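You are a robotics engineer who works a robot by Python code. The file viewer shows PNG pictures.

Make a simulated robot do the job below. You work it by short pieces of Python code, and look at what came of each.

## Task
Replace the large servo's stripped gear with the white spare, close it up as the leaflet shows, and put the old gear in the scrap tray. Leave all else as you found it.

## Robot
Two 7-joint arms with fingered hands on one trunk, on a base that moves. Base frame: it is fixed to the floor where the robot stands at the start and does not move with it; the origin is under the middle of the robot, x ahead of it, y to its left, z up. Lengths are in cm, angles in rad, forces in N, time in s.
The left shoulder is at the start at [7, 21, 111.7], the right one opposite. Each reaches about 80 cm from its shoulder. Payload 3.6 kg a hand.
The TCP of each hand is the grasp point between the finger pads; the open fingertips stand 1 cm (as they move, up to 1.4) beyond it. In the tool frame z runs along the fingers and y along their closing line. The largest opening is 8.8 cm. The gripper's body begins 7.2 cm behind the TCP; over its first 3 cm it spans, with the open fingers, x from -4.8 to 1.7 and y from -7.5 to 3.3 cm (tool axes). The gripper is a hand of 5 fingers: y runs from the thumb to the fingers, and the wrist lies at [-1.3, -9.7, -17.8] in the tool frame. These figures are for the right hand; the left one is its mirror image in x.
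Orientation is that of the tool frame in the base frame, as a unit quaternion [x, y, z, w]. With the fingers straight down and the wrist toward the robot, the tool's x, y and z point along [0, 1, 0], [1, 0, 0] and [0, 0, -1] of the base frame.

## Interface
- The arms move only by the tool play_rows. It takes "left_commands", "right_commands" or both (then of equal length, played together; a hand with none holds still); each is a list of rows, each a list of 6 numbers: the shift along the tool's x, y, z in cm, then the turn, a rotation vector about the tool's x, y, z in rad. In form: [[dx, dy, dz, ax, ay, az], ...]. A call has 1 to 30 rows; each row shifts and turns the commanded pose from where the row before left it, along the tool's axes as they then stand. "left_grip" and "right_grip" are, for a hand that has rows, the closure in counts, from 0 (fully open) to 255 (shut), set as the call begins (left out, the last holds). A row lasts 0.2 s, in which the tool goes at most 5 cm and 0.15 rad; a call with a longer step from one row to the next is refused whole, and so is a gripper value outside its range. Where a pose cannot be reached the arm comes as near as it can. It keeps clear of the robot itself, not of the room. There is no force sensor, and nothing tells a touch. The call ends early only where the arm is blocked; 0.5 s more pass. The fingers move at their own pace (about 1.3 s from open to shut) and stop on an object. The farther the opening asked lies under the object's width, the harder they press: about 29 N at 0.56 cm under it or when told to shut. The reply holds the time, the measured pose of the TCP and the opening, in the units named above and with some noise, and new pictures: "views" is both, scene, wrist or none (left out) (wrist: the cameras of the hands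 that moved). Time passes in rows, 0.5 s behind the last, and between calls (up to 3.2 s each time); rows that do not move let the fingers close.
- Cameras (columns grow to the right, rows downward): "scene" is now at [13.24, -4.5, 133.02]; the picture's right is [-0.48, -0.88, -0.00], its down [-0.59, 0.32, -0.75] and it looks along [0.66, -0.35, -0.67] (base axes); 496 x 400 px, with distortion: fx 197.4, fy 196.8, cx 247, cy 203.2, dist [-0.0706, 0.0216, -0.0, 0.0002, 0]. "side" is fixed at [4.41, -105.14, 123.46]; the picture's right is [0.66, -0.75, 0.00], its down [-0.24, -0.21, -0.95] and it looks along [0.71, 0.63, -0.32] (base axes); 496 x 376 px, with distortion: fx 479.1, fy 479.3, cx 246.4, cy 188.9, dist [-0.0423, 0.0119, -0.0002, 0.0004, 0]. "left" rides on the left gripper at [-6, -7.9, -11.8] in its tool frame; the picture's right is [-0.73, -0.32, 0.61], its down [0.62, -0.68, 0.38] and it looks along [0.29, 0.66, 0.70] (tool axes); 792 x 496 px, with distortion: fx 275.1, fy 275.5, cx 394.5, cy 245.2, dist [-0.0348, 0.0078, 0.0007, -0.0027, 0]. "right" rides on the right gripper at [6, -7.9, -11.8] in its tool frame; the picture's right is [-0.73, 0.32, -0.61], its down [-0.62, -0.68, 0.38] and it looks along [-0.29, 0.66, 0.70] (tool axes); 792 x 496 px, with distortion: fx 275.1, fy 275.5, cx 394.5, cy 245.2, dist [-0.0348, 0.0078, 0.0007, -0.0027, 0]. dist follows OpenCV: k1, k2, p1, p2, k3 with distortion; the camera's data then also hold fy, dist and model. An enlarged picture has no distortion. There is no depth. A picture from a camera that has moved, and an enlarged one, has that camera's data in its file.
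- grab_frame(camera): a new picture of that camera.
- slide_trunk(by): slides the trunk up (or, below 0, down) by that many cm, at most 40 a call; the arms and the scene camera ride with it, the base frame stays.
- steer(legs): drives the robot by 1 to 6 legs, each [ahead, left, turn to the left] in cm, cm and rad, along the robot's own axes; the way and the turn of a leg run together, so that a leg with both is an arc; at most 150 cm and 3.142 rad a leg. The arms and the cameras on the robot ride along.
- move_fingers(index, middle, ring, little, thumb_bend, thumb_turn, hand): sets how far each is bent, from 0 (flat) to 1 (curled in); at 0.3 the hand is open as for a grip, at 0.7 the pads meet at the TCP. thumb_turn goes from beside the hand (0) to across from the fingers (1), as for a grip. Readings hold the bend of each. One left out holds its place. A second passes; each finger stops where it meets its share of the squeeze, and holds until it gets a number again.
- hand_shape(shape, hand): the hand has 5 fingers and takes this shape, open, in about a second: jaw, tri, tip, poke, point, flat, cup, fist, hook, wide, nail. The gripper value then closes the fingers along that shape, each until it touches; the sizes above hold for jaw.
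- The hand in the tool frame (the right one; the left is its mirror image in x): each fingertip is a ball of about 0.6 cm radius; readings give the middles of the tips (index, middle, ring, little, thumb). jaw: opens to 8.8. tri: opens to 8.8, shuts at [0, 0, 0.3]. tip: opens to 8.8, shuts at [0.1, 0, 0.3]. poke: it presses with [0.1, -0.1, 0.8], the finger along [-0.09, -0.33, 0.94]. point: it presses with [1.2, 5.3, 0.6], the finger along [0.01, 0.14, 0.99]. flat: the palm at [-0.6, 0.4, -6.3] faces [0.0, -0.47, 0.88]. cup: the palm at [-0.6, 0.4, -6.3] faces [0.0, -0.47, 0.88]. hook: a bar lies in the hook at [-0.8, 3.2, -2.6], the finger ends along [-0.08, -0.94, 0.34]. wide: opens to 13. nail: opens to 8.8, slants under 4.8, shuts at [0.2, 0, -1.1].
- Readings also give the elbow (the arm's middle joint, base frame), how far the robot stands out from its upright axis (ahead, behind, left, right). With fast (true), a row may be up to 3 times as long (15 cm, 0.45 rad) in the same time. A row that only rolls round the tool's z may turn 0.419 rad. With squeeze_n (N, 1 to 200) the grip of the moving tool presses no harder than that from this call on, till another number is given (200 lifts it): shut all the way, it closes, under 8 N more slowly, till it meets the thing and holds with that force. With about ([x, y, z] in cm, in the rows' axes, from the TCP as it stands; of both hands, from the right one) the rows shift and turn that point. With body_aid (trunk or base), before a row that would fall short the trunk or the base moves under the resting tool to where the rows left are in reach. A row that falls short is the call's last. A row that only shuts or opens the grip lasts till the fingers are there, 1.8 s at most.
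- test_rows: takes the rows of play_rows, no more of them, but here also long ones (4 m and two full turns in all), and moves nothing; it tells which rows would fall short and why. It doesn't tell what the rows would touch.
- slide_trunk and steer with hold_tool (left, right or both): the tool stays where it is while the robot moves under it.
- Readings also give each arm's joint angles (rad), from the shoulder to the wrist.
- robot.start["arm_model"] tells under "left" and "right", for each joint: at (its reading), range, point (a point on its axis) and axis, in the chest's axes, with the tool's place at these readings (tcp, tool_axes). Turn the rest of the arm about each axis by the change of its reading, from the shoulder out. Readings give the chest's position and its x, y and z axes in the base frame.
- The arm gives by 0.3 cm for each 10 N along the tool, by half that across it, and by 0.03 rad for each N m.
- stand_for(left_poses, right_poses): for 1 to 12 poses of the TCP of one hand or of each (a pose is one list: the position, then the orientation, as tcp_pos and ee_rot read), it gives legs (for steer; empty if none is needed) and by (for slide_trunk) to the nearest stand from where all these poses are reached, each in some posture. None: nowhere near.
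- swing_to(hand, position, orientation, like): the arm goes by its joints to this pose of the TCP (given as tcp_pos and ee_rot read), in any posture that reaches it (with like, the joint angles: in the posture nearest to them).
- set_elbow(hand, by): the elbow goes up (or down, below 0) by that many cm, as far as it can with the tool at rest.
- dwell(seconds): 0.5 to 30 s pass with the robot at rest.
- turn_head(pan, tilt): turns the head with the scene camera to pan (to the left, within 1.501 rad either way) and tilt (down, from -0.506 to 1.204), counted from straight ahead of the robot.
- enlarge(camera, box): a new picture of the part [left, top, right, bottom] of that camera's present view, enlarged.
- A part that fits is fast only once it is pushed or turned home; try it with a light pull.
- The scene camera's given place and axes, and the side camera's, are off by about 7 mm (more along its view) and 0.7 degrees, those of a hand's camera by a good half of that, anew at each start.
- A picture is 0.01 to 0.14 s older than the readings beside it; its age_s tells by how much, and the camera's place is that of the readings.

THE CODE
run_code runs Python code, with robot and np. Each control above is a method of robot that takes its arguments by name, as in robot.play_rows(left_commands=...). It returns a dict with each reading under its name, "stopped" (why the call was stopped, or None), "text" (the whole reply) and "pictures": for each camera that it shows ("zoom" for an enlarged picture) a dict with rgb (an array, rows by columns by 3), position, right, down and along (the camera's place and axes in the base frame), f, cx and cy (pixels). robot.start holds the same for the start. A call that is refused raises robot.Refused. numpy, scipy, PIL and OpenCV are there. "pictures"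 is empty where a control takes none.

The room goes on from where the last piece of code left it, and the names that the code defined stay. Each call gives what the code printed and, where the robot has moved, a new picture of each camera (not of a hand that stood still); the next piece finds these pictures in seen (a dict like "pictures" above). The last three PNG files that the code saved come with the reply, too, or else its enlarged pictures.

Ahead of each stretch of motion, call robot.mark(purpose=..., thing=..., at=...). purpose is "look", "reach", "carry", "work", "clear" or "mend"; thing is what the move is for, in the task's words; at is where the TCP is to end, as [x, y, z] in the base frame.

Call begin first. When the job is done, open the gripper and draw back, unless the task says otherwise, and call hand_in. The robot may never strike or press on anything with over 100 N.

Request:
begin()

```text
The code runs in /workdir/runs/start0.
time: 0.0
left_tcp_pos: [56.23, -8.56, 107.99]
left_ee_rot: [0.707, 0.707, 0.0, -0.001]
left_grip_width: 8.78
left_shape: jaw
left_bend: [0.3, 0.3, 0.3, 0.3, 0.3, 0.97]
left_fingertips: [[-0.54, 4.9, 0.21], [0.86, 4.97, 0.31], [2.34, 4.93, 0.05], [3.6, 4.82, -1.62], [0.0, -5.0, 0.05]]
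left_joint angles: [1.991, 0.063, -1.672, 1.354, 1.372, -1.412, 1.319]
left_elbow: [35.31, 19.97, 124.03]
right_tcp_pos: [40.53, -42.64, 95.0]
right_ee_rot: [0.708, 0.706, 0.0, -0.001]
right_grip_width: 8.77
right_shape: jaw
right_bend: [0.3, 0.3, 0.3, 0.3, 0.3, 0.97]
right_fingertips: [[0.41, 4.86, 0.13], [-0.86, 5.0, 0.3], [-2.34, 4.93, 0.05], [-3.66, 4.74, -1.62], [-0.03, -5.08, 0.08]]
right_joint angles: [-0.113, 2.519, -0.607, 2.183, 1.194, 0.049, 1.108]
right_elbow: [12.19, -40.32, 135.19]
trunk travel left (down, up): [-65.3, 28.7]
robot x, y, heading: [-0.24, 0.16, 0.001]
stands out: [62.6, 26.7, 27.0, 49.4]
chest position: [0.2, -0.19, 111.8]
chest axes: [[1.0, 0.0, -0.0025], [0.0, 1.0, 0.0015], [0.0025, -0.0015, 1.0]]
head pan, tilt: [-0.496, 0.726]
at 0 s; pictures: scene, right, left, side
```

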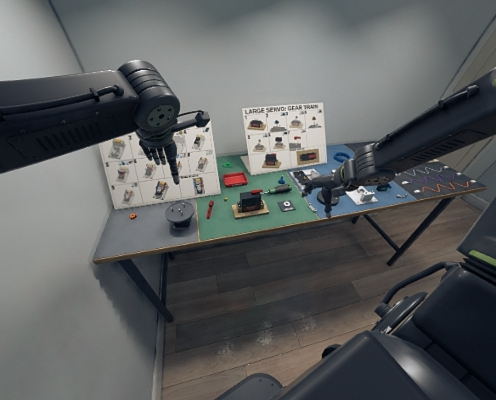

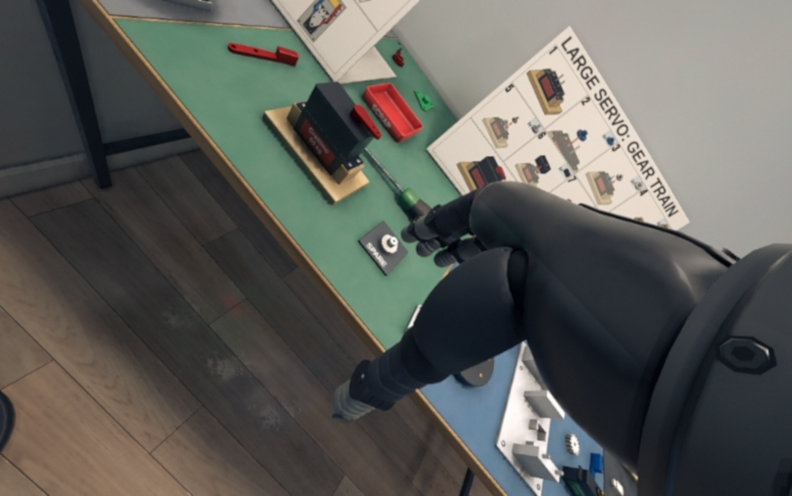

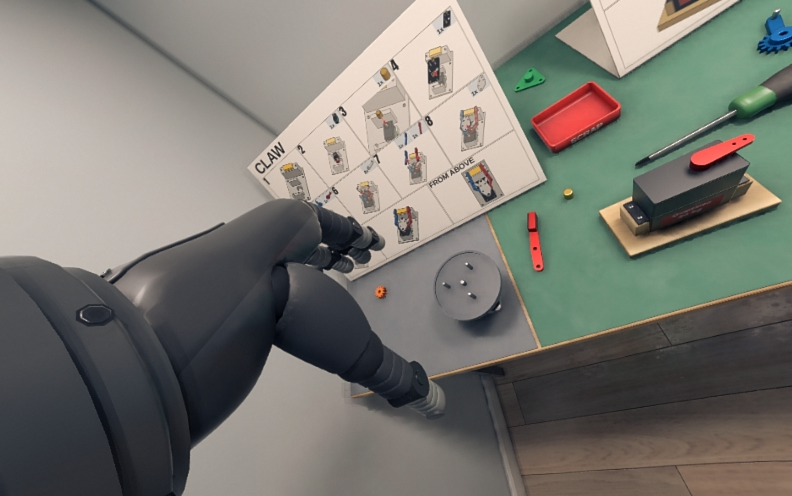

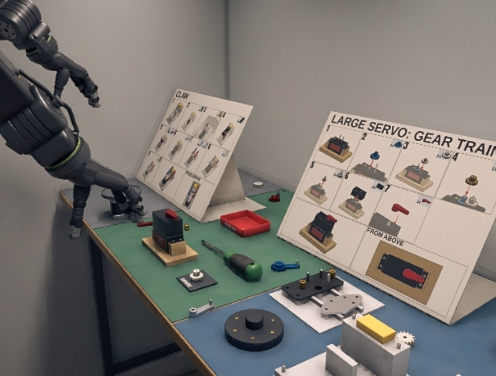

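```python
from PIL import Image
import json
def save(p,name):
    Image.fromarray(np.asarray(p['rgb']).astype(np.uint8)).save(name)
r=robot.enlarge(camera='side',box=[275,105,496,325]); save(r['pictures']['zoom'],'a.png'); print(r['text'])
print({k:(v if k!='rgb' else v.shape) for k,v in r['pictures']['zoom'].items()})
r=robot.enlarge(camera='scene',box=[235,95,335,180]); save(r['pictures']['zoom'],'b.png')
r=robot.enlarge(camera='side',box=[130,190,290,310]); save(r['pictures']['zoom'],'c.png')
print(robot.start.keys())
print(robot.start['arm_model'])
```

```text
1.68 times; it has an f, cx and cy of its own
{'position': array([   4.41, -105.14,  123.46]), 'right': array([ 0.6641, -0.7477,  0.    ]), 'down': array([-0.2409, -0.214 , -0.9467]), 'along': array([ 0.7078,  0.6287, -0.3222]), 'f': 807.0, 'cx': 64.9, 'cy': 142.7, 'age_s': 0.109, 'rgb': (375, 496, 3)}
dict_keys(['stopped', 'text', 'time', 'left_tcp_pos', 'left_ee_rot', 'left_grip_width', 'left_shape', 'left_bend', 'left_fingertips', 'left_joint angles', 'left_elbow', 'right_tcp_pos', 'right_ee_rot', 'right_grip_width', 'right_shape', 'right_bend', 'right_fingertips', 'right_joint angles', 'right_elbow', 'trunk travel left (down, up)', 'robot x, y, heading', 'stands out', 'chest position', 'chest axes', 'head pan, tilt', 'pictures', 'arm_model'])
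{'left': {'at': [1.9909, 0.06283, -1.67168, 1.35403, 1.37183, -1.41197, 1.31912], 'range': [[-1.15192, 2.96706], [-0.40143, 2.56563], [-2.56563, 2.56563], [0.03491, 2.51327], [-2.86234, 2.86234], [-1.41372, 1.41372], [-3.00197, 3.00197]], 'point': [[6.72, 14.41, 0.01], [6.72, 21.2, 0.0], [15.1, 21.79, 3.76], [34.93, 20.26, 12.36], [40.17, 12.15, 13.8], [45.95, -6.79, 14.29], [49.28, -6.8, 9.91]], 'axis': [[0.0, -1.0, 0.0015], [-0.4101, 0.0014, 0.912], [-0.9102, -0.0634, -0.4092], [0.4023, 0.0991, -0.9101], [-0.2918, 0.9562, -0.0249], [-0.7711, -0.2505, -0.5854], [-0.605, 0.0016, 0.7963]], 'slides': [False, False, False, False, False, False, False], 'tcp': [55.71, -8.08, -3.45], 'tool_axes': [[-0.0002, 1.0, -0.0021], [1.0, 0.0002, 0.0039], [0.0039, -0.0021, -1.0]]}, 'right': {'at': [-0.11345, 2.51921, -0.60668, 2.18306, 1.19433, 0.04957, 1.10811], 'range': [[-1.15192, 2.96706], [-0.40143, 2.56563], [-2.56563, 2.56563], [0.03491, 2.51327], [-2.86234, 2.86234], [-1.41372, 1.41372], [-3.00197, 3.00197]], 'point': [[6.72, -14.06, 0.05], [6.72, -20.86, 0.06], [7.55, -26.21, 7.5], [11.75, -40.05, 23.64], [18.73, -42.64, 17.32], [30.34, -43.54, 1.31], [33.67, -43.54, -3.08]], 'axis': [[0.0, -1.0, 0.0015], [-0.9938, 0.0002, 0.1108], [0.09, -0.5818, 0.8084], [0.6197, 0.6681, 0.4118], [0.5863, -0.0453, -0.8088], [0.713, -0.4451, 0.5418], [0.6046, -0.001, -0.7965]], 'slides': [False, False, False, False, False, False, False], 'tcp': [40.09, -42.3, -16.45], 'tool_axes': [[-0.0005, 1.0, -0.0016], [1.0, 0.0005, 0.0035], [0.0035, -0.0016, -1.0]]}}
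at 0 s; pictures: a.png, b.png, c.png
```

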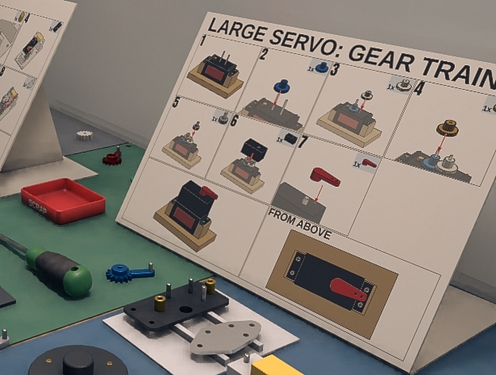

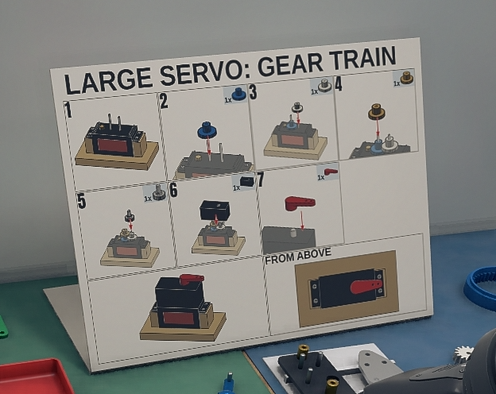

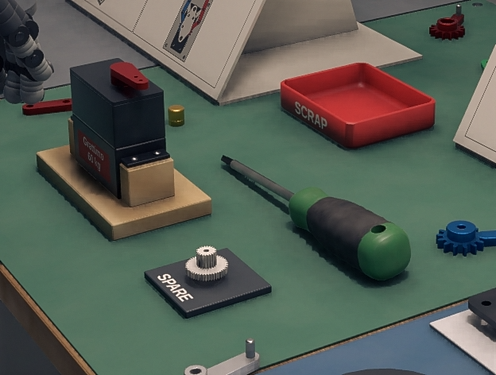

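```python
def zoom(cam,box,name=None,scale=1):
    r=robot.enlarge(camera=cam,box=[int(round(b)) for b in box]); p=r['pictures']['zoom']
    if name:
        im=Image.fromarray(np.asarray(p['rgb']).astype(np.uint8))
        if scale!=1: im=im.resize((int(im.width*scale),int(im.height*scale)),Image.LANCZOS)
        im.save(name)
    return p
zoom('side',[315,125,410,195],'a.png',2)
zoom('side',[395,135,496,210],'b.png',2)
zoom('side',[300,165,420,255],'c.png',2)
```

```text
at 0 s; pictures: a.png, b.png, c.png
```

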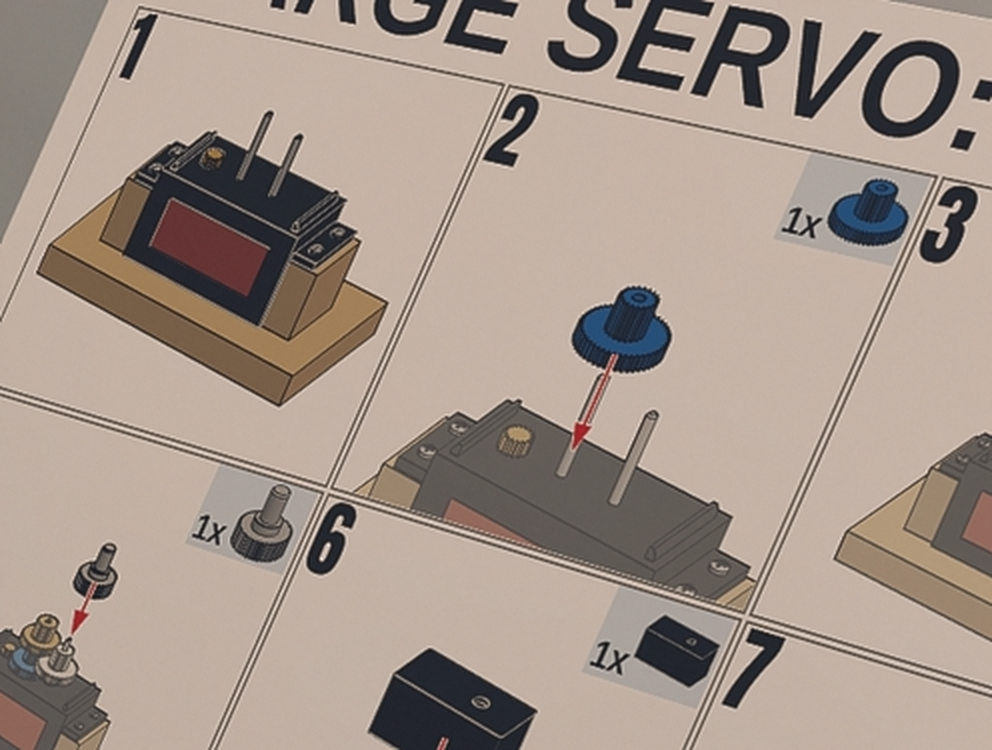

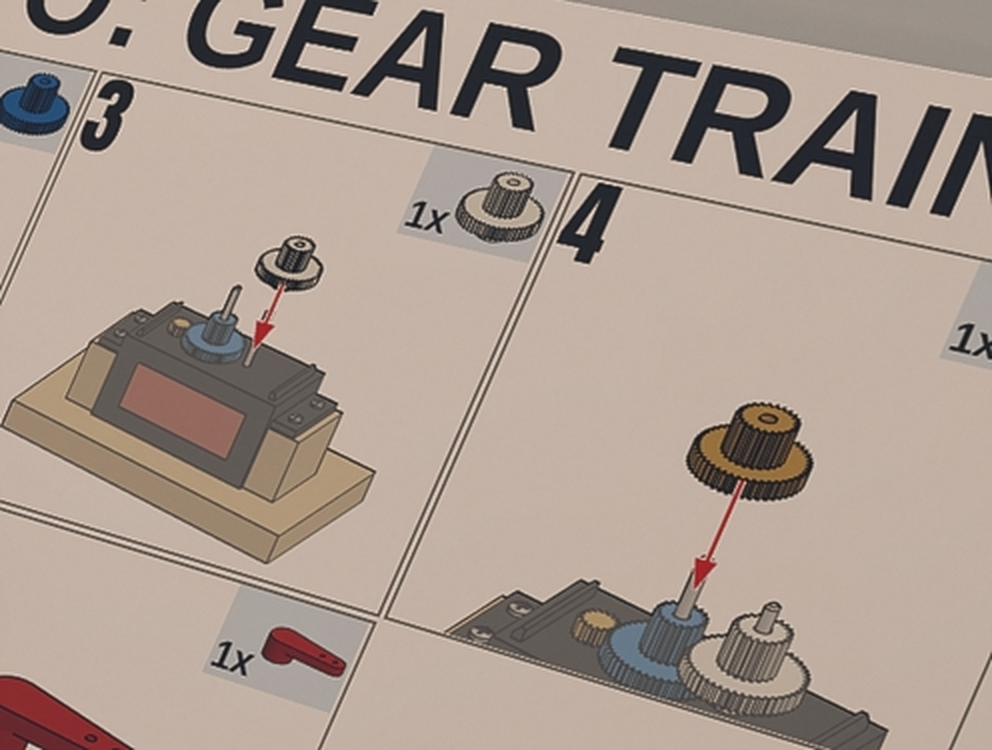

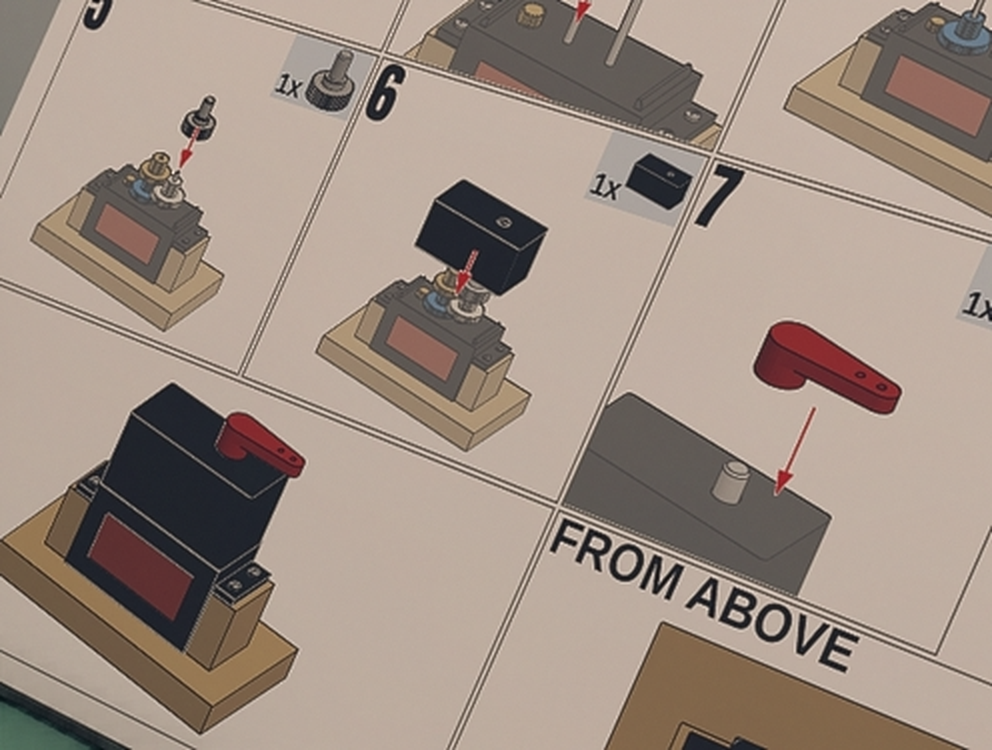

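```python
zoom('side',[355,225,465,310],'a.png',2)
zoom('left',[590,105,790,265],'b.png',1.3)
zoom('right',[250,65,430,215],'c.png',1.3)
```

```text
at 0 s; pictures: a.png, b.png, c.png
```

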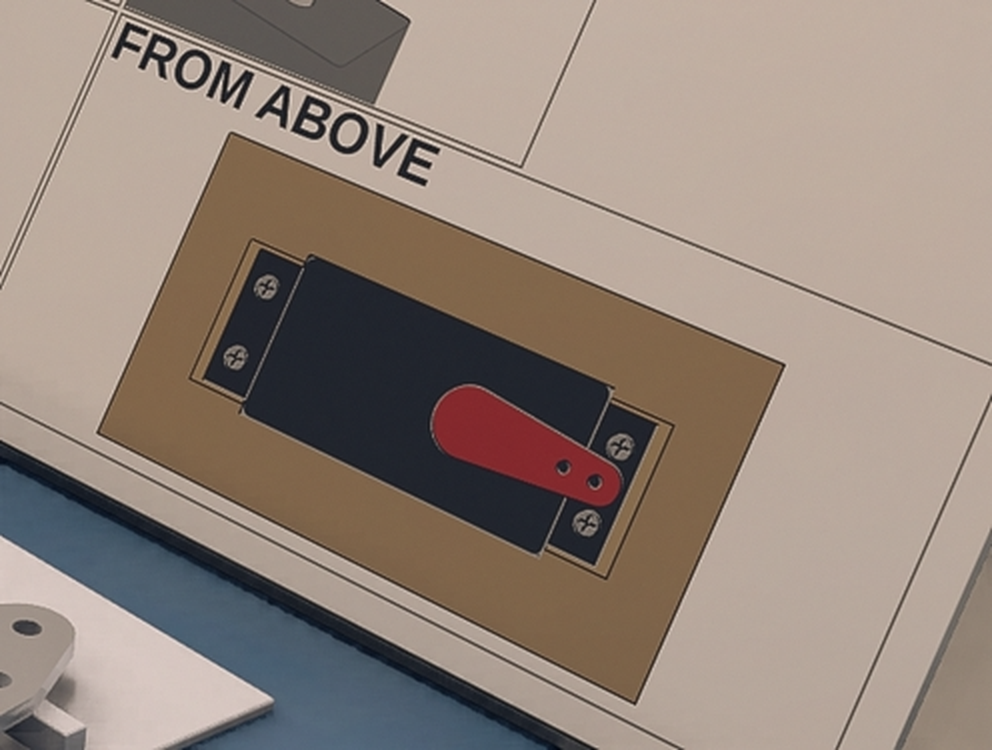

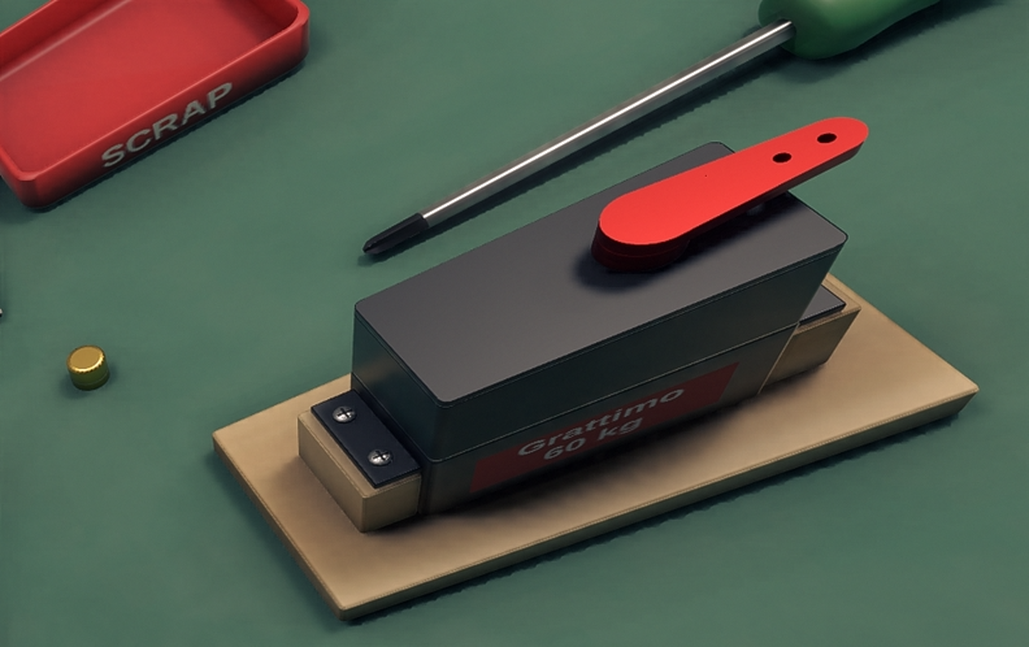

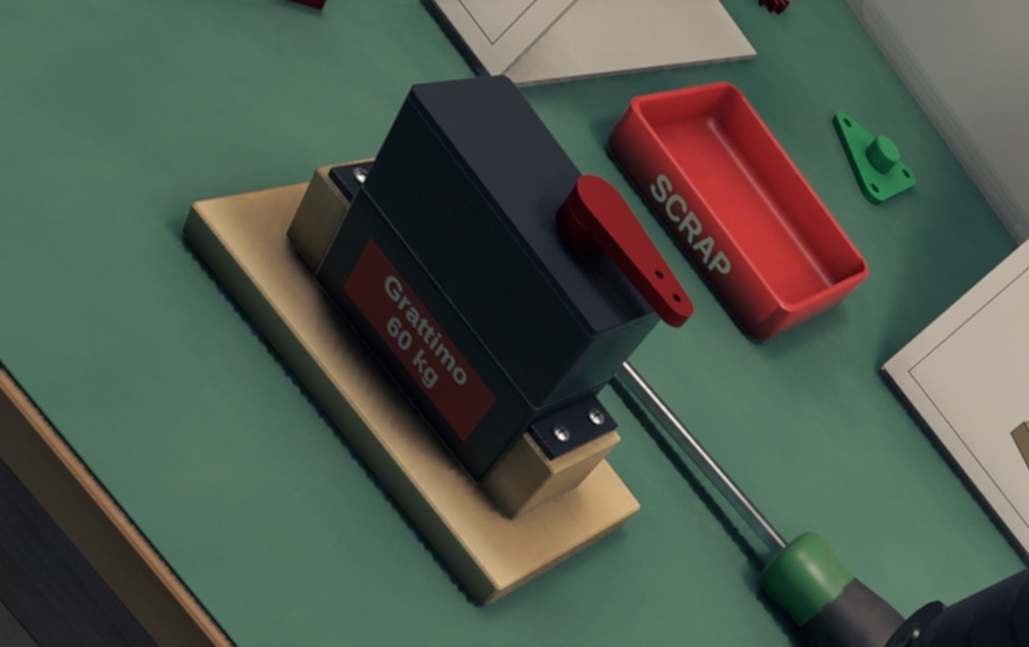

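```python
import cv2, pickle
from scipy.spatial.transform import Rotation as Rot
from scipy.optimize import least_squares
np.set_printoptions(precision=3,suppress=True,linewidth=150)
for k,p in robot.start['pictures'].items(): print(k,{a:b for a,b in p.items() if a!='rgb'})
Z={}
Z['L0']=zoom('left',[590,105,790,265],'a.png')
Z['R0']=zoom('right',[250,65,430,215],'b.png')
Z['S0']=zoom('side',[130,195,220,275],'c.png',2)
for k,p in Z.items(): print(k,{a:(b if a!='rgb' else b.shape) for a,b in p.items()})
```

```text
scene {'position': array([ 13.24,  -4.5 , 133.02]), 'right': array([-0.476, -0.879, -0.   ]), 'down': array([-0.586,  0.317, -0.746]), 'along': array([ 0.656, -0.355, -0.666]), 'f': 197.4, 'cx': 247.0, 'cy': 203.2, 'fy': 196.8, 'dist': array([-0.071,  0.022, -0.   ,  0.   ,  0.   ]), 'model': 'radial', 'age_s': 0.101}
right {'position': array([ 32.74, -36.72, 106.81]), 'right': array([ 0.323, -0.726,  0.607]), 'down': array([-0.681, -0.624, -0.384]), 'along': array([ 0.657, -0.289, -0.696]), 'f': 275.1, 'cx': 394.5, 'cy': 245.2, 'fy': 275.5, 'dist': array([-0.035,  0.008,  0.001, -0.003,  0.   ]), 'model': 'radial', 'age_s': 0.08}
left {'position': array([ 48.3 , -14.44, 119.82]), 'right': array([-0.324, -0.725, -0.608]), 'down': array([-0.682,  0.624, -0.381]), 'along': array([ 0.656,  0.291, -0.697]), 'f': 275.1, 'cx': 394.5, 'cy': 245.2, 'fy': 275.5, 'dist': array([-0.035,  0.008,  0.001, -0.003,  0.   ]), 'model': 'radial', 'age_s': 0.105}
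side {'position': array([   4.41, -105.14,  123.46]), 'right': array([ 0.664, -0.748,  0.   ]), 'down': array([-0.241, -0.214, -0.947]), 'along': array([ 0.708,  0.629, -0.322]), 'f': 479.1, 'cx': 246.4, 'cy': 188.9, 'fy': 479.3, 'dist': array([-0.042,  0.012, -0.   ,  0.   ,  0.   ]), 'model': 'radial', 'age_s': 0.109}
L0 {'position': array([ 48.3 , -14.44, 119.82]), 'right': array([-0.324, -0.725, -0.608]), 'down': array([-0.682,  0.624, -0.381]), 'along': array([ 0.656,  0.291, -0.697]), 'f': 817.6, 'cx': -459.3, 'cy': 437.8, 'age_s': 0.105, 'rgb': (498, 792, 3)}
R0 {'position': array([ 32.74, -36.72, 106.81]), 'right': array([ 0.323, -0.726,  0.607]), 'down': array([-0.681, -0.624, -0.384]), 'along': array([ 0.657, -0.289, -0.696]), 'f': 893.6, 'cx': 575.1, 'cy': 596.2, 'age_s': 0.08, 'rgb': (498, 792, 3)}
S0 {'position': array([   4.41, -105.14,  123.46]), 'right': array([ 0.664, -0.748,  0.   ]), 'down': array([-0.241, -0.214, -0.947]), 'along': array([ 0.708,  0.629, -0.322]), 'f': 2236.3, 'cx': 582.3, 'cy': -28.4, 'age_s': 0.109, 'rgb': (375, 496, 3)}
at 0 s; pictures: a.png, b.png, c.png
```

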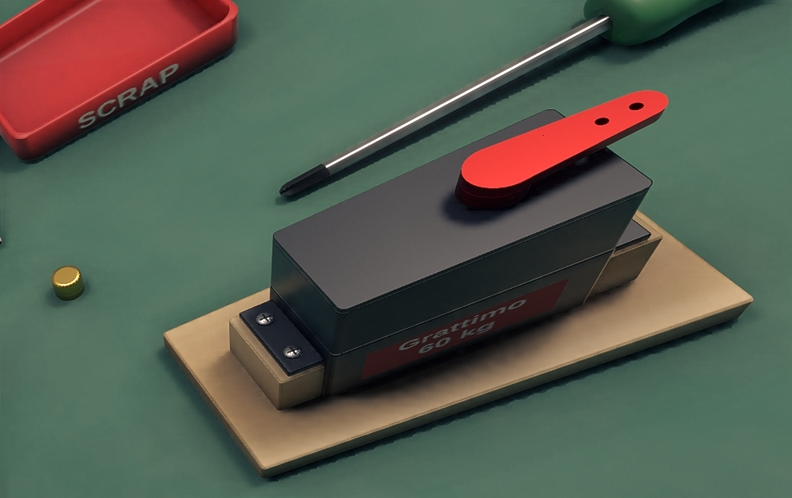

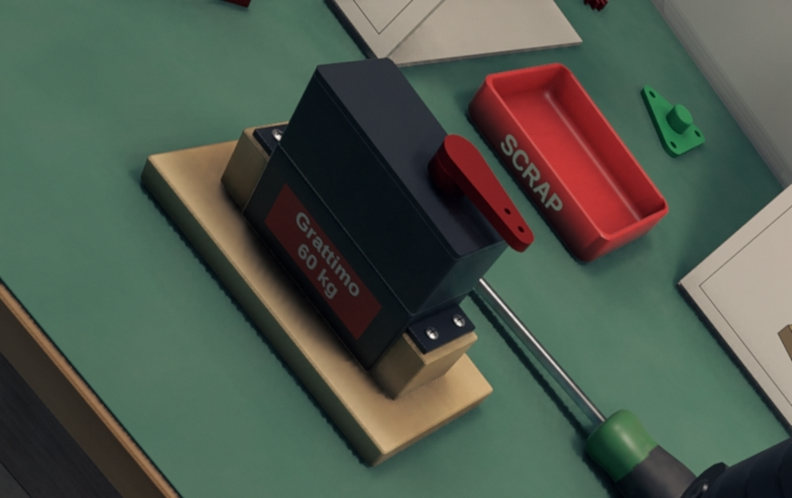

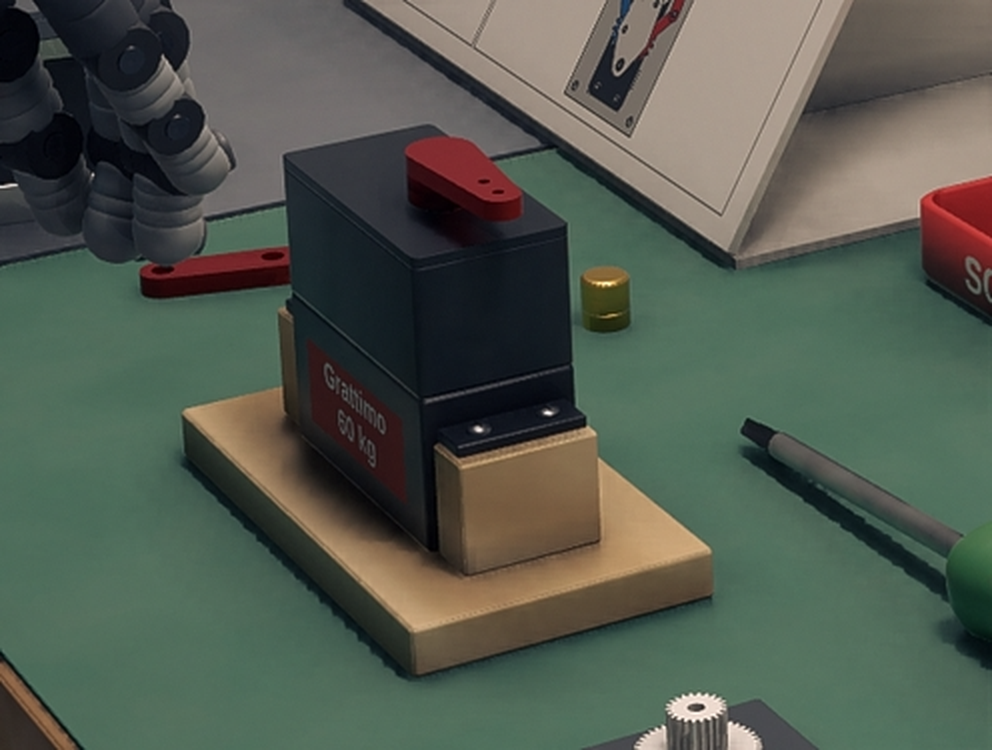

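```python
def ray(p,u,v):
    x=(u-p['cx'])/p['f']; y=(v-p['cy'])/p.get('fy',p['f'])
    if 'dist' in p:
        K=np.array([[p['f'],0,p['cx']],[0,p['fy'],p['cy']],[0,0,1]])
        x,y=cv2.undistortPoints(np.array([[[u,v]]],float),K,np.array(p['dist']))[0,0]
    d=np.array(p['along'])+x*np.array(p['right'])+y*np.array(p['down'])
    return np.array(p['position'],float),d/np.linalg.norm(d)
def proj(p,X):
    X=np.atleast_2d(np.array(X,float))-np.array(p['position'])
    c=np.stack([X@p['right'],X@p['down'],X@p['along']],1)
    if 'dist' in p:
        K=np.array([[p['f'],0,p['cx']],[0,p['fy'],p['cy']],[0,0,1]])
        return cv2.projectPoints(c,np.zeros(3),np.zeros(3),K,np.array(p['dist']))[0][:,0].squeeze()
    return np.stack([p['cx']+p['f']*c[:,0]/c[:,2],p['cy']+p['f']*c[:,1]/c[:,2]],1).squeeze()
def tri(obs):
    A=np.zeros((3,3));b=np.zeros(3);R=[ray(*o) for o in obs]
    for o,d in R:
        M=np.eye(3)-np.outer(d,d);A+=M;b+=M@o
    X=np.linalg.solve(A,b)
    return X,np.array([np.linalg.norm(np.cross(X-o,d)) for o,d in R])
def onz(p,u,v,z):
    o,d=ray(p,u,v); return o+d*(z-o[2])/d[2]
L,R_,S=Z['L0'],Z['R0'],Z['S0']
pts={'cov_FL':[(L,339,309),(R_,318,66),(S,284/2,154/2)],
'cov_BL':[(L,273,233),(R_,389,58),(S,433/2,123/2)],
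'cov_FR':[(L,654,181),(R_,459,260),(S,414/2,260/2)],
'cov_BR':[(L,554,108),(S,568/2,222/2)],
'hole1':[(L,602,121),(R_,508,211),(S,484/2,181/2)],
'hole2':[(L,636,106),(R_,522,229),(S,498/2,192/2)],
'brd_FL':[(L,262,471),(R_,148,156),(S,182/2,411/2)],
'brd_FR':[(L,754,299),(R_,381,452),(S,415/2,632/2)],
'brd_BR':[(R_,493,391),(S,712/2,549/2)],
'brd_FRb':[(R_,369,466),(S,416/2,675/2)],
'scrFR':[(R_,432,333),(S,479/2,428/2)],
'scrBR':[(R_,459,320),(S,548/2,411/2)],
'scrFL':[(L,292,351),(R_,278,135)],
}
for k,o in pts.items():
    print(k,*tri(o), tri(o[:2])[0], tri(o[:2])[1])
```

```text
cov_FL [ 60.769 -28.345  87.247] [0.628 0.814 0.542] [ 60.103 -28.099  88.244] [0.483 0.483]
cov_BL [ 64.206 -29.329  87.256] [0.62  0.848 0.554] [ 63.389 -29.037  88.309] [0.47 0.47]
cov_FR [ 58.774 -35.513  87.172] [0.538 0.655 0.349] [ 58.324 -35.207  87.891] [0.463 0.463]
cov_BR [ 62.062 -36.543  86.788] [0.29 0.29] [ 62.062 -36.543  86.788] [0.29 0.29]
hole1 [ 60.567 -35.694  88.562] [0.62  0.807 0.442] [ 59.989 -35.314  89.4  ] [0.548 0.548]
hole2 [ 60.38  -36.399  88.557] [0.62  0.815 0.433] [ 59.825 -36.013  89.381] [0.563 0.563]
brd_FL [ 59.861 -24.902  80.102] [0.67  0.702 0.504] [ 59.181 -24.763  81.26 ] [0.435 0.435]
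brd_FR [ 56.375 -37.804  80.052] [0.57  0.533 0.286] [ 55.921 -37.449  80.897] [0.415 0.415]
brd_BR [ 63.52  -39.809  80.198] [0.429 0.429] [ 63.52  -39.809  80.198] [0.429 0.429]
brd_FRb [ 56.845 -37.765  78.878] [0.242 0.242] [ 56.845 -37.765  78.878] [0.242 0.242]
scrFR [ 60.136 -36.301  83.152] [0.418 0.418] [ 60.136 -36.301  83.152] [0.418 0.418]
scrBR [ 61.703 -36.749  83.202] [0.467 0.467] [ 61.703 -36.749  83.202] [0.467 0.467]
scrFL [ 61.158 -27.687  84.374] [0.426 0.426] [ 61.158 -27.687  84.374] [0.426 0.426]
at 0 s; pictures: none, as the robot has not moved
```

```python
for i in range(4):
    r=robot.grab_frame(camera='right')
    print(r.keys() if i==0 else '', r['text'], r['pictures']['right']['position'], r['pictures']['right']['along'])
Z['C0']=zoom('scene',[170,150,330,250],'a.png',2)
Z['R1']=zoom('right',[200,20,520,290],'b.png',1.4)
Z['L1']=zoom('left',[480,10,792,360],'c.png',1.4)
```

```text
dict_keys(['stopped', 'text', 'taken', 'pictures']) taken [ 32.74 -36.72 106.81] [ 0.657 -0.289 -0.696]
 taken [ 32.74 -36.72 106.81] [ 0.657 -0.289 -0.696]
 taken [ 32.74 -36.72 106.81] [ 0.657 -0.289 -0.696]
 taken [ 32.74 -36.72 106.81] [ 0.657 -0.289 -0.696]
at 0 s; pictures: a.png, b.png, c.png
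```

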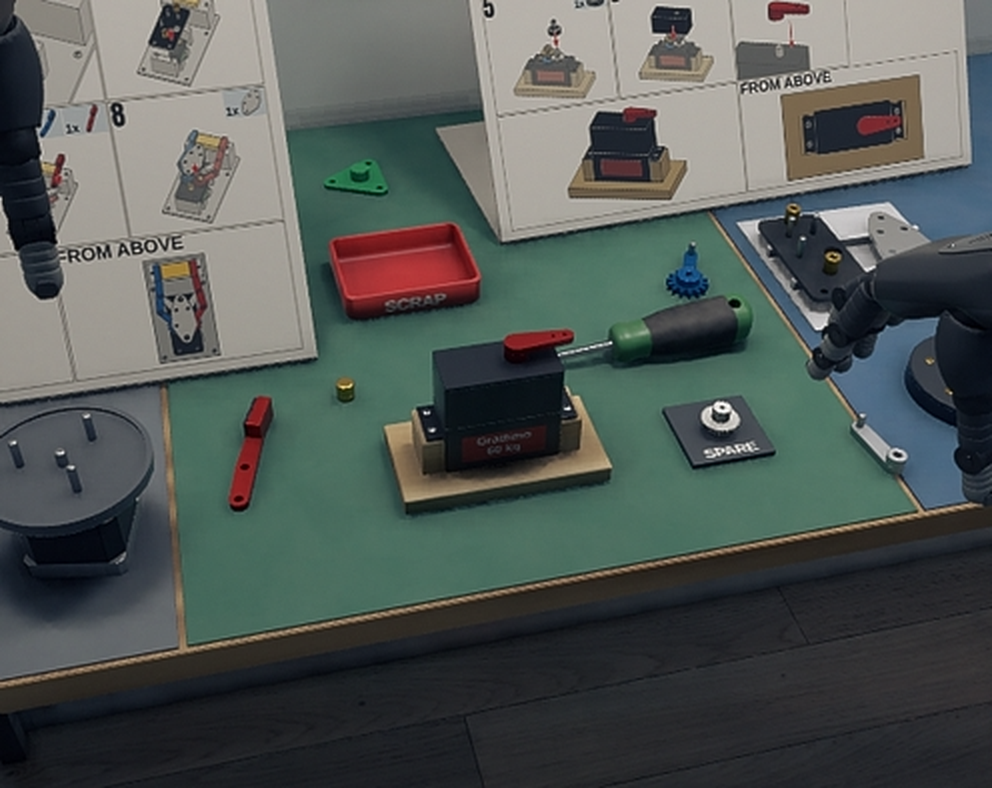

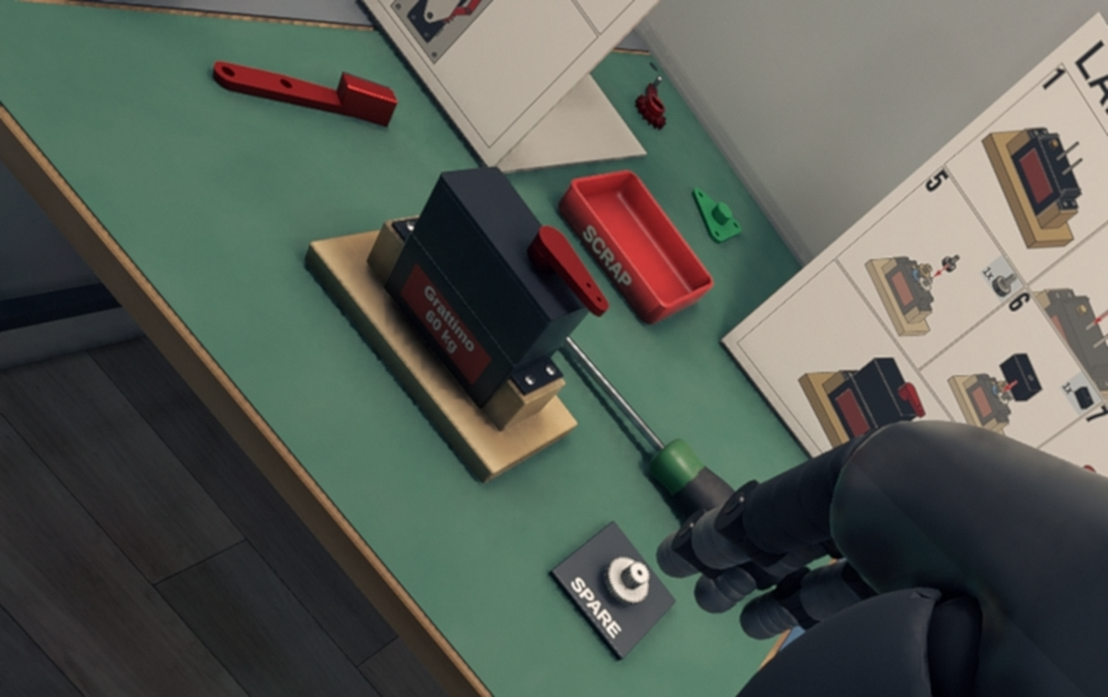

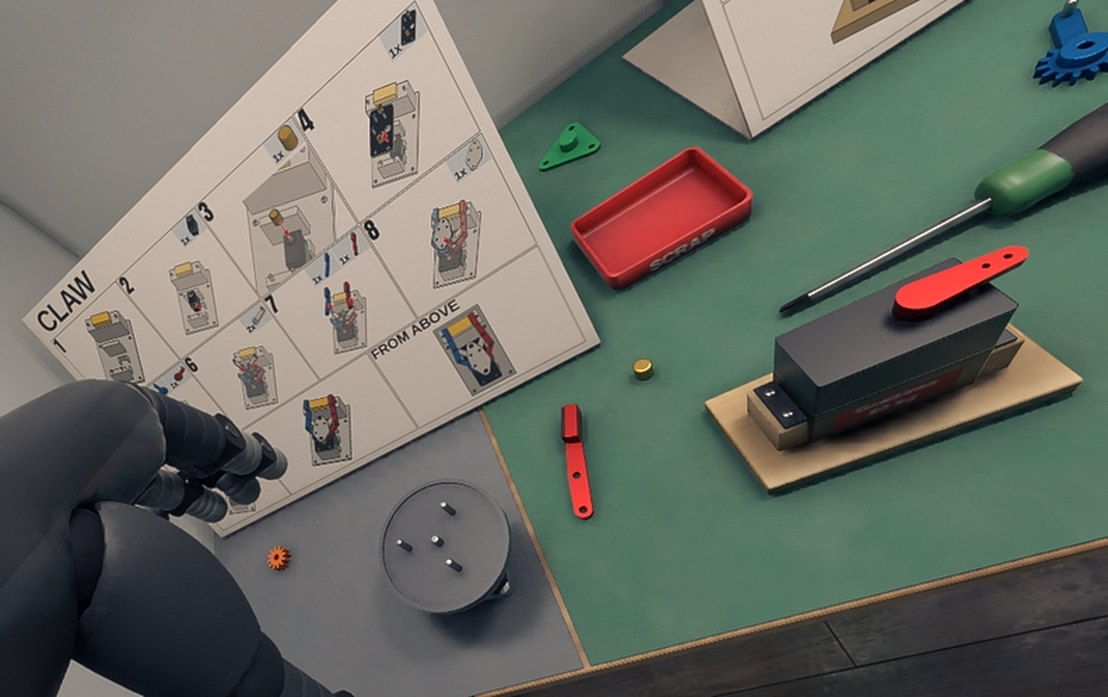

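```python
Z['S1']=zoom('side',[130,190,290,310],'a.png',2)
C0,R1,L1,S1=Z['C0'],Z['R1'],Z['L1'],Z['S1']
def sc(p,u,v,s): return (p,(u+.5)/s-.5,(v+.5)/s-.5)
obs0={
'cov_FL':[('left',L,339,309),('right',R_,318,66),('side',)+sc(S,284,154,2),('scene',)+sc(C0,437,387,2)],
'cov_BL':[('left',L,273,233),('right',R_,389,58),('side',)+sc(S,433,123,2),('scene',)+sc(C0,433,349,2)],
'cov_FR':[('left',L,654,181),('right',R_,459,260),('side',)+sc(S,414,260,2),('scene',)+sc(C0,564,371,2)],
'cov_BR':[('left',L,554,108),('side',)+sc(S,568,222,2)],
'hole1':[('left',L,602,121),('right',R_,508,211),('side',)+sc(S,484,181,2)],
'hole2':[('left',L,636,106),('right',R_,522,229),('side',)+sc(S,498,192,2)],
'brd_FL':[('left',L,262,471),('right',R_,148,156),('side',)+sc(S,182,411,2),('scene',)+sc(C0,405,502,2)],
'brd_BL':[('left',L,163,334),('scene',)+sc(C0,383,424,2)],
'brd_FR':[('left',L,754,299),('right',R_,381,452),('side',)+sc(S,415,632,2),('scene',)+sc(C0,612,468,2)],
'brd_BR':[('right',R_,493,391),('side',)+sc(S,712,549,2),('scene',)+sc(C0,578,397,2)],
'brd_FRb':[('right',R_,369,466),('side',)+sc(S,416,675,2)],
'scrFR':[('right',R_,432,333),('side',)+sc(S,479,428,2)],
'scrBR':[('right',R_,459,320),('side',)+sc(S,548,411,2)],
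'scrFL':[('left',L,292,351),('right',R_,278,135),('scene',)+sc(C0,431,429,2)],
'claw_c':[('left',)+sc(L1,600,344,1.4),('right',)+sc(R1,492,168,1.4),('side',)+sc(S,735,262,2),('scene',)+sc(C0,317,357,2)],
'leaf_c':[('left',)+sc(L1,752,138,1.4),('right',)+sc(R1,722,338,1.4),('scene',)+sc(C0,503,240,2)],
'redhole':[('left',)+sc(L1,583,510,1.4),('right',)+sc(R1,225,69,1.4),('side',)+sc(S,163,267,2),('scene',)+sc(C0,239,499,2)],
'grn':[('left',)+sc(L1,568,139,1.4),('right',)+sc(R1,731,220,1.4),('scene',)+sc(C0,360,170,2)],
'brass':[('left',L,67,276),('side',)+sc(S,605,274,2),('scene',)+sc(C0,345,384,2)],
'spare':[('right',)+sc(R1,639,573,1.4),('side',)+sc(S,696,707,2),('scene',)+sc(C0,722,408,2)],
'pad_FL':[('right',)+sc(R1,552,571,1.4),('scene',)+sc(C0,693,465,2)],
'pad_FR':[('right',)+sc(R1,622,656,1.4),('scene',)+sc(C0,776,453,2)],
'mat_c':[('left',)+sc(L1,590,665,1.4),('scene',)+sc(C0,187,645,2)],
}
def corr(p,c):
    q=dict(p); B=np.stack([p['right'],p['down'],p['along']],1)
    u,_,vt=np.linalg.svd(B);B=u@vt
    q['position']=p['position']+B@c[:3]; B2=B@Rot.from_rotvec(c[3:6]).as_matrix()
    q['right'],q['down'],q['along']=B2.T
    return q
cams=['left','right','scene','side']
sig={'left':[.25]*3+[.004]*3,'right':[.25]*3+[.004]*3,'scene':[.4,.4,.7]+[.007]*3,'side':[.4,.4,.7]+[.007]*3}
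names=list(obs0)
X0=np.array([tri([o[1:] for o in obs0[n]])[0] for n in names])
def res(x):
    C={c:x[6*i:6*i+6] for i,c in enumerate(cams)};X=x[24:].reshape(-1,3);r=[]
    for n,P in zip(names,X):
        for c,p,u,v in obs0[n]: r+=list((proj(corr(p,C[c]),P)-[u,v])/1.2)
    for c in cams: r+=list(C[c]/sig[c])
    D=dict(zip(names,X))
    for g in (['cov_FL','cov_BL','cov_FR','cov_BR'],['brd_FL','brd_BL','brd_FR','brd_BR'],['brd_FRb','mat_c']):
        z=np.array([D[k][2] for k in g]); r+=list((z-z.mean())/.05)
    return np.array(r)
s=least_squares(res,np.r_[np.zeros(24),X0.ravel()],loss='soft_l1')
CC={c:s.x[6*i:6*i+6] for i,c in enumerate(cams)};print(CC, np.sqrt(np.mean(s.fun**2)))
P0=dict(zip(names,s.x[24:].reshape(-1,3)))
for k,v in P0.items(): print(k,v)
zt=P0['brd_FRb'][2]
Cc=corr(C0,CC['scene'])
for n,(u,v,h) in {'tray_FL':(347,303,1.7),'tray_FR':(482,282,1.7),'tray_BL':(329,238,1.7),'tray_BR':(459,222,1.7),'edge1':(187,648,0),'edge2':(918,513,0),'sd_end':(752,315,1.5),'sd_neck':(612,343,1.2),'red2':(262,400,.5),'link':(896,457,.5),'link2':(860,422,.5),'leafR':(970,165,0),'disc':(60,470,5)}.items():
    print(n,onz(Cc,u/2,v/2,zt+h))
```

```text
{'left': array([-0.027, -0.192, -0.362,  0.004,  0.001, -0.001]), 'right': array([-0.405, -0.137,  0.54 , -0.007, -0.007, -0.005]), 'scene': array([ 0.261,  0.147, -0.143, -0.001,  0.004,  0.001]), 'side': array([-0.149, -0.106, -0.369,  0.008, -0.008, -0.   ])} 0.6852527780669078
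cov_FL [ 60.005 -28.285  87.915]
cov_BL [ 63.372 -29.24   87.931]
cov_FR [ 58.072 -35.254  87.872]
cov_BR [ 61.442 -36.17   87.927]
hole1 [ 59.834 -35.441  89.191]
hole2 [ 59.659 -36.124  89.181]
brd_FL [ 59.071 -24.959  80.954]
brd_BL [ 65.811 -26.791  80.954]
brd_FR [ 55.686 -37.546  80.931]
brd_BR [ 62.338 -39.41   80.958]
brd_FRb [ 55.691 -37.492  79.854]
scrFR [ 58.834 -36.098  84.03 ]
scrBR [ 60.4   -36.511  84.034]
scrFL [ 61.058 -27.871  84.054]
claw_c [ 75.321 -26.061  80.066]
leaf_c [ 81.484 -44.344  80.36 ]
redhole [ 64.636 -16.412  80.476]
grn [ 97.37  -39.55   79.947]
brass [ 70.747 -26.322  81.145]
spare [ 55.907 -46.029  82.081]
pad_FL [ 54.001 -42.657  80.158]
pad_FR [ 52.321 -47.751  80.55 ]
mat_c [ 56.093 -10.246  79.849]
tray_FL [ 78.205 -29.835  81.554]
tray_FR [ 75.853 -39.549  81.554]
tray_BL [ 86.485 -32.026  81.554]
tray_BR [ 83.715 -41.828  81.554]
edge1 [ 55.787 -10.208  79.854]
edge2 [ 44.312 -52.414  79.854]
sd_end [ 63.463 -54.589  81.354]
sd_neck [ 65.836 -44.325  81.054]
red2 [ 72.553 -21.059  80.354]
link [ 48.309 -54.238  80.354]
link2 [ 51.91  -54.501  80.354]
leafR [ 72.969 -86.032  79.854]
disc [67.246 -7.353 84.854]
at 0 s; pictures: a.png
```

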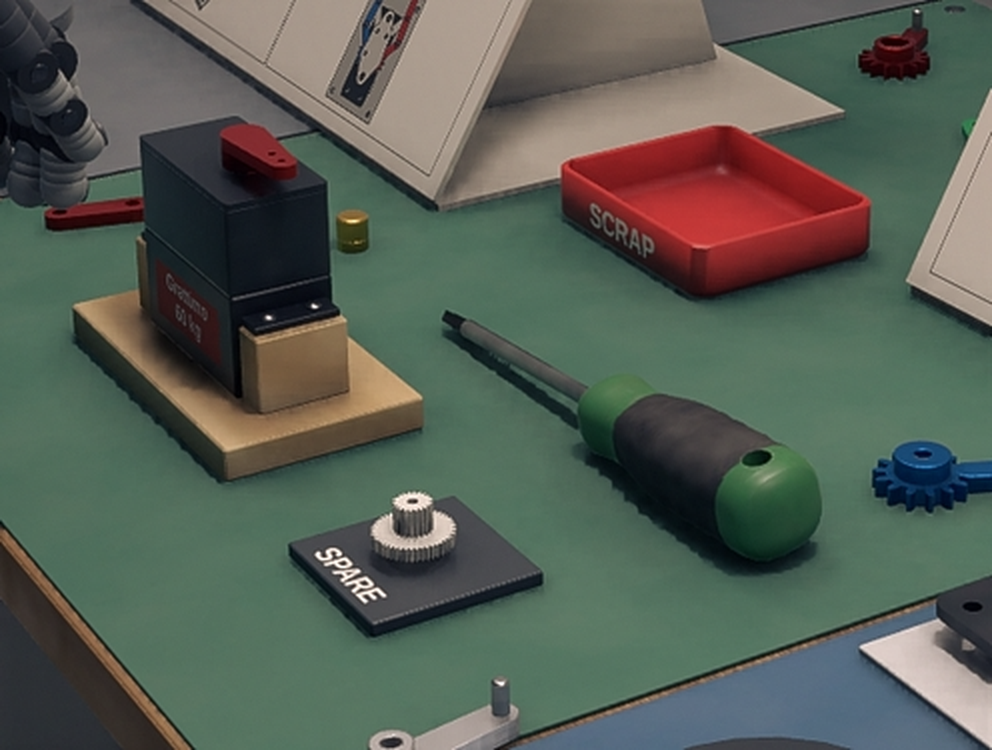

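```python
Z['Ssp']=zoom('side',[156,247,238,309],'a.png',2)
Z['Rsp']=zoom('right',[322,205,454,288],'b.png',1.3)
zoom('side',[0,60,200,260],'c.png',2)
for k in ['Ssp','Rsp']: print(Z[k]['f'])
```

```text
2879.9
1646.7
at 0 s; pictures: a.png, b.png, c.png
```

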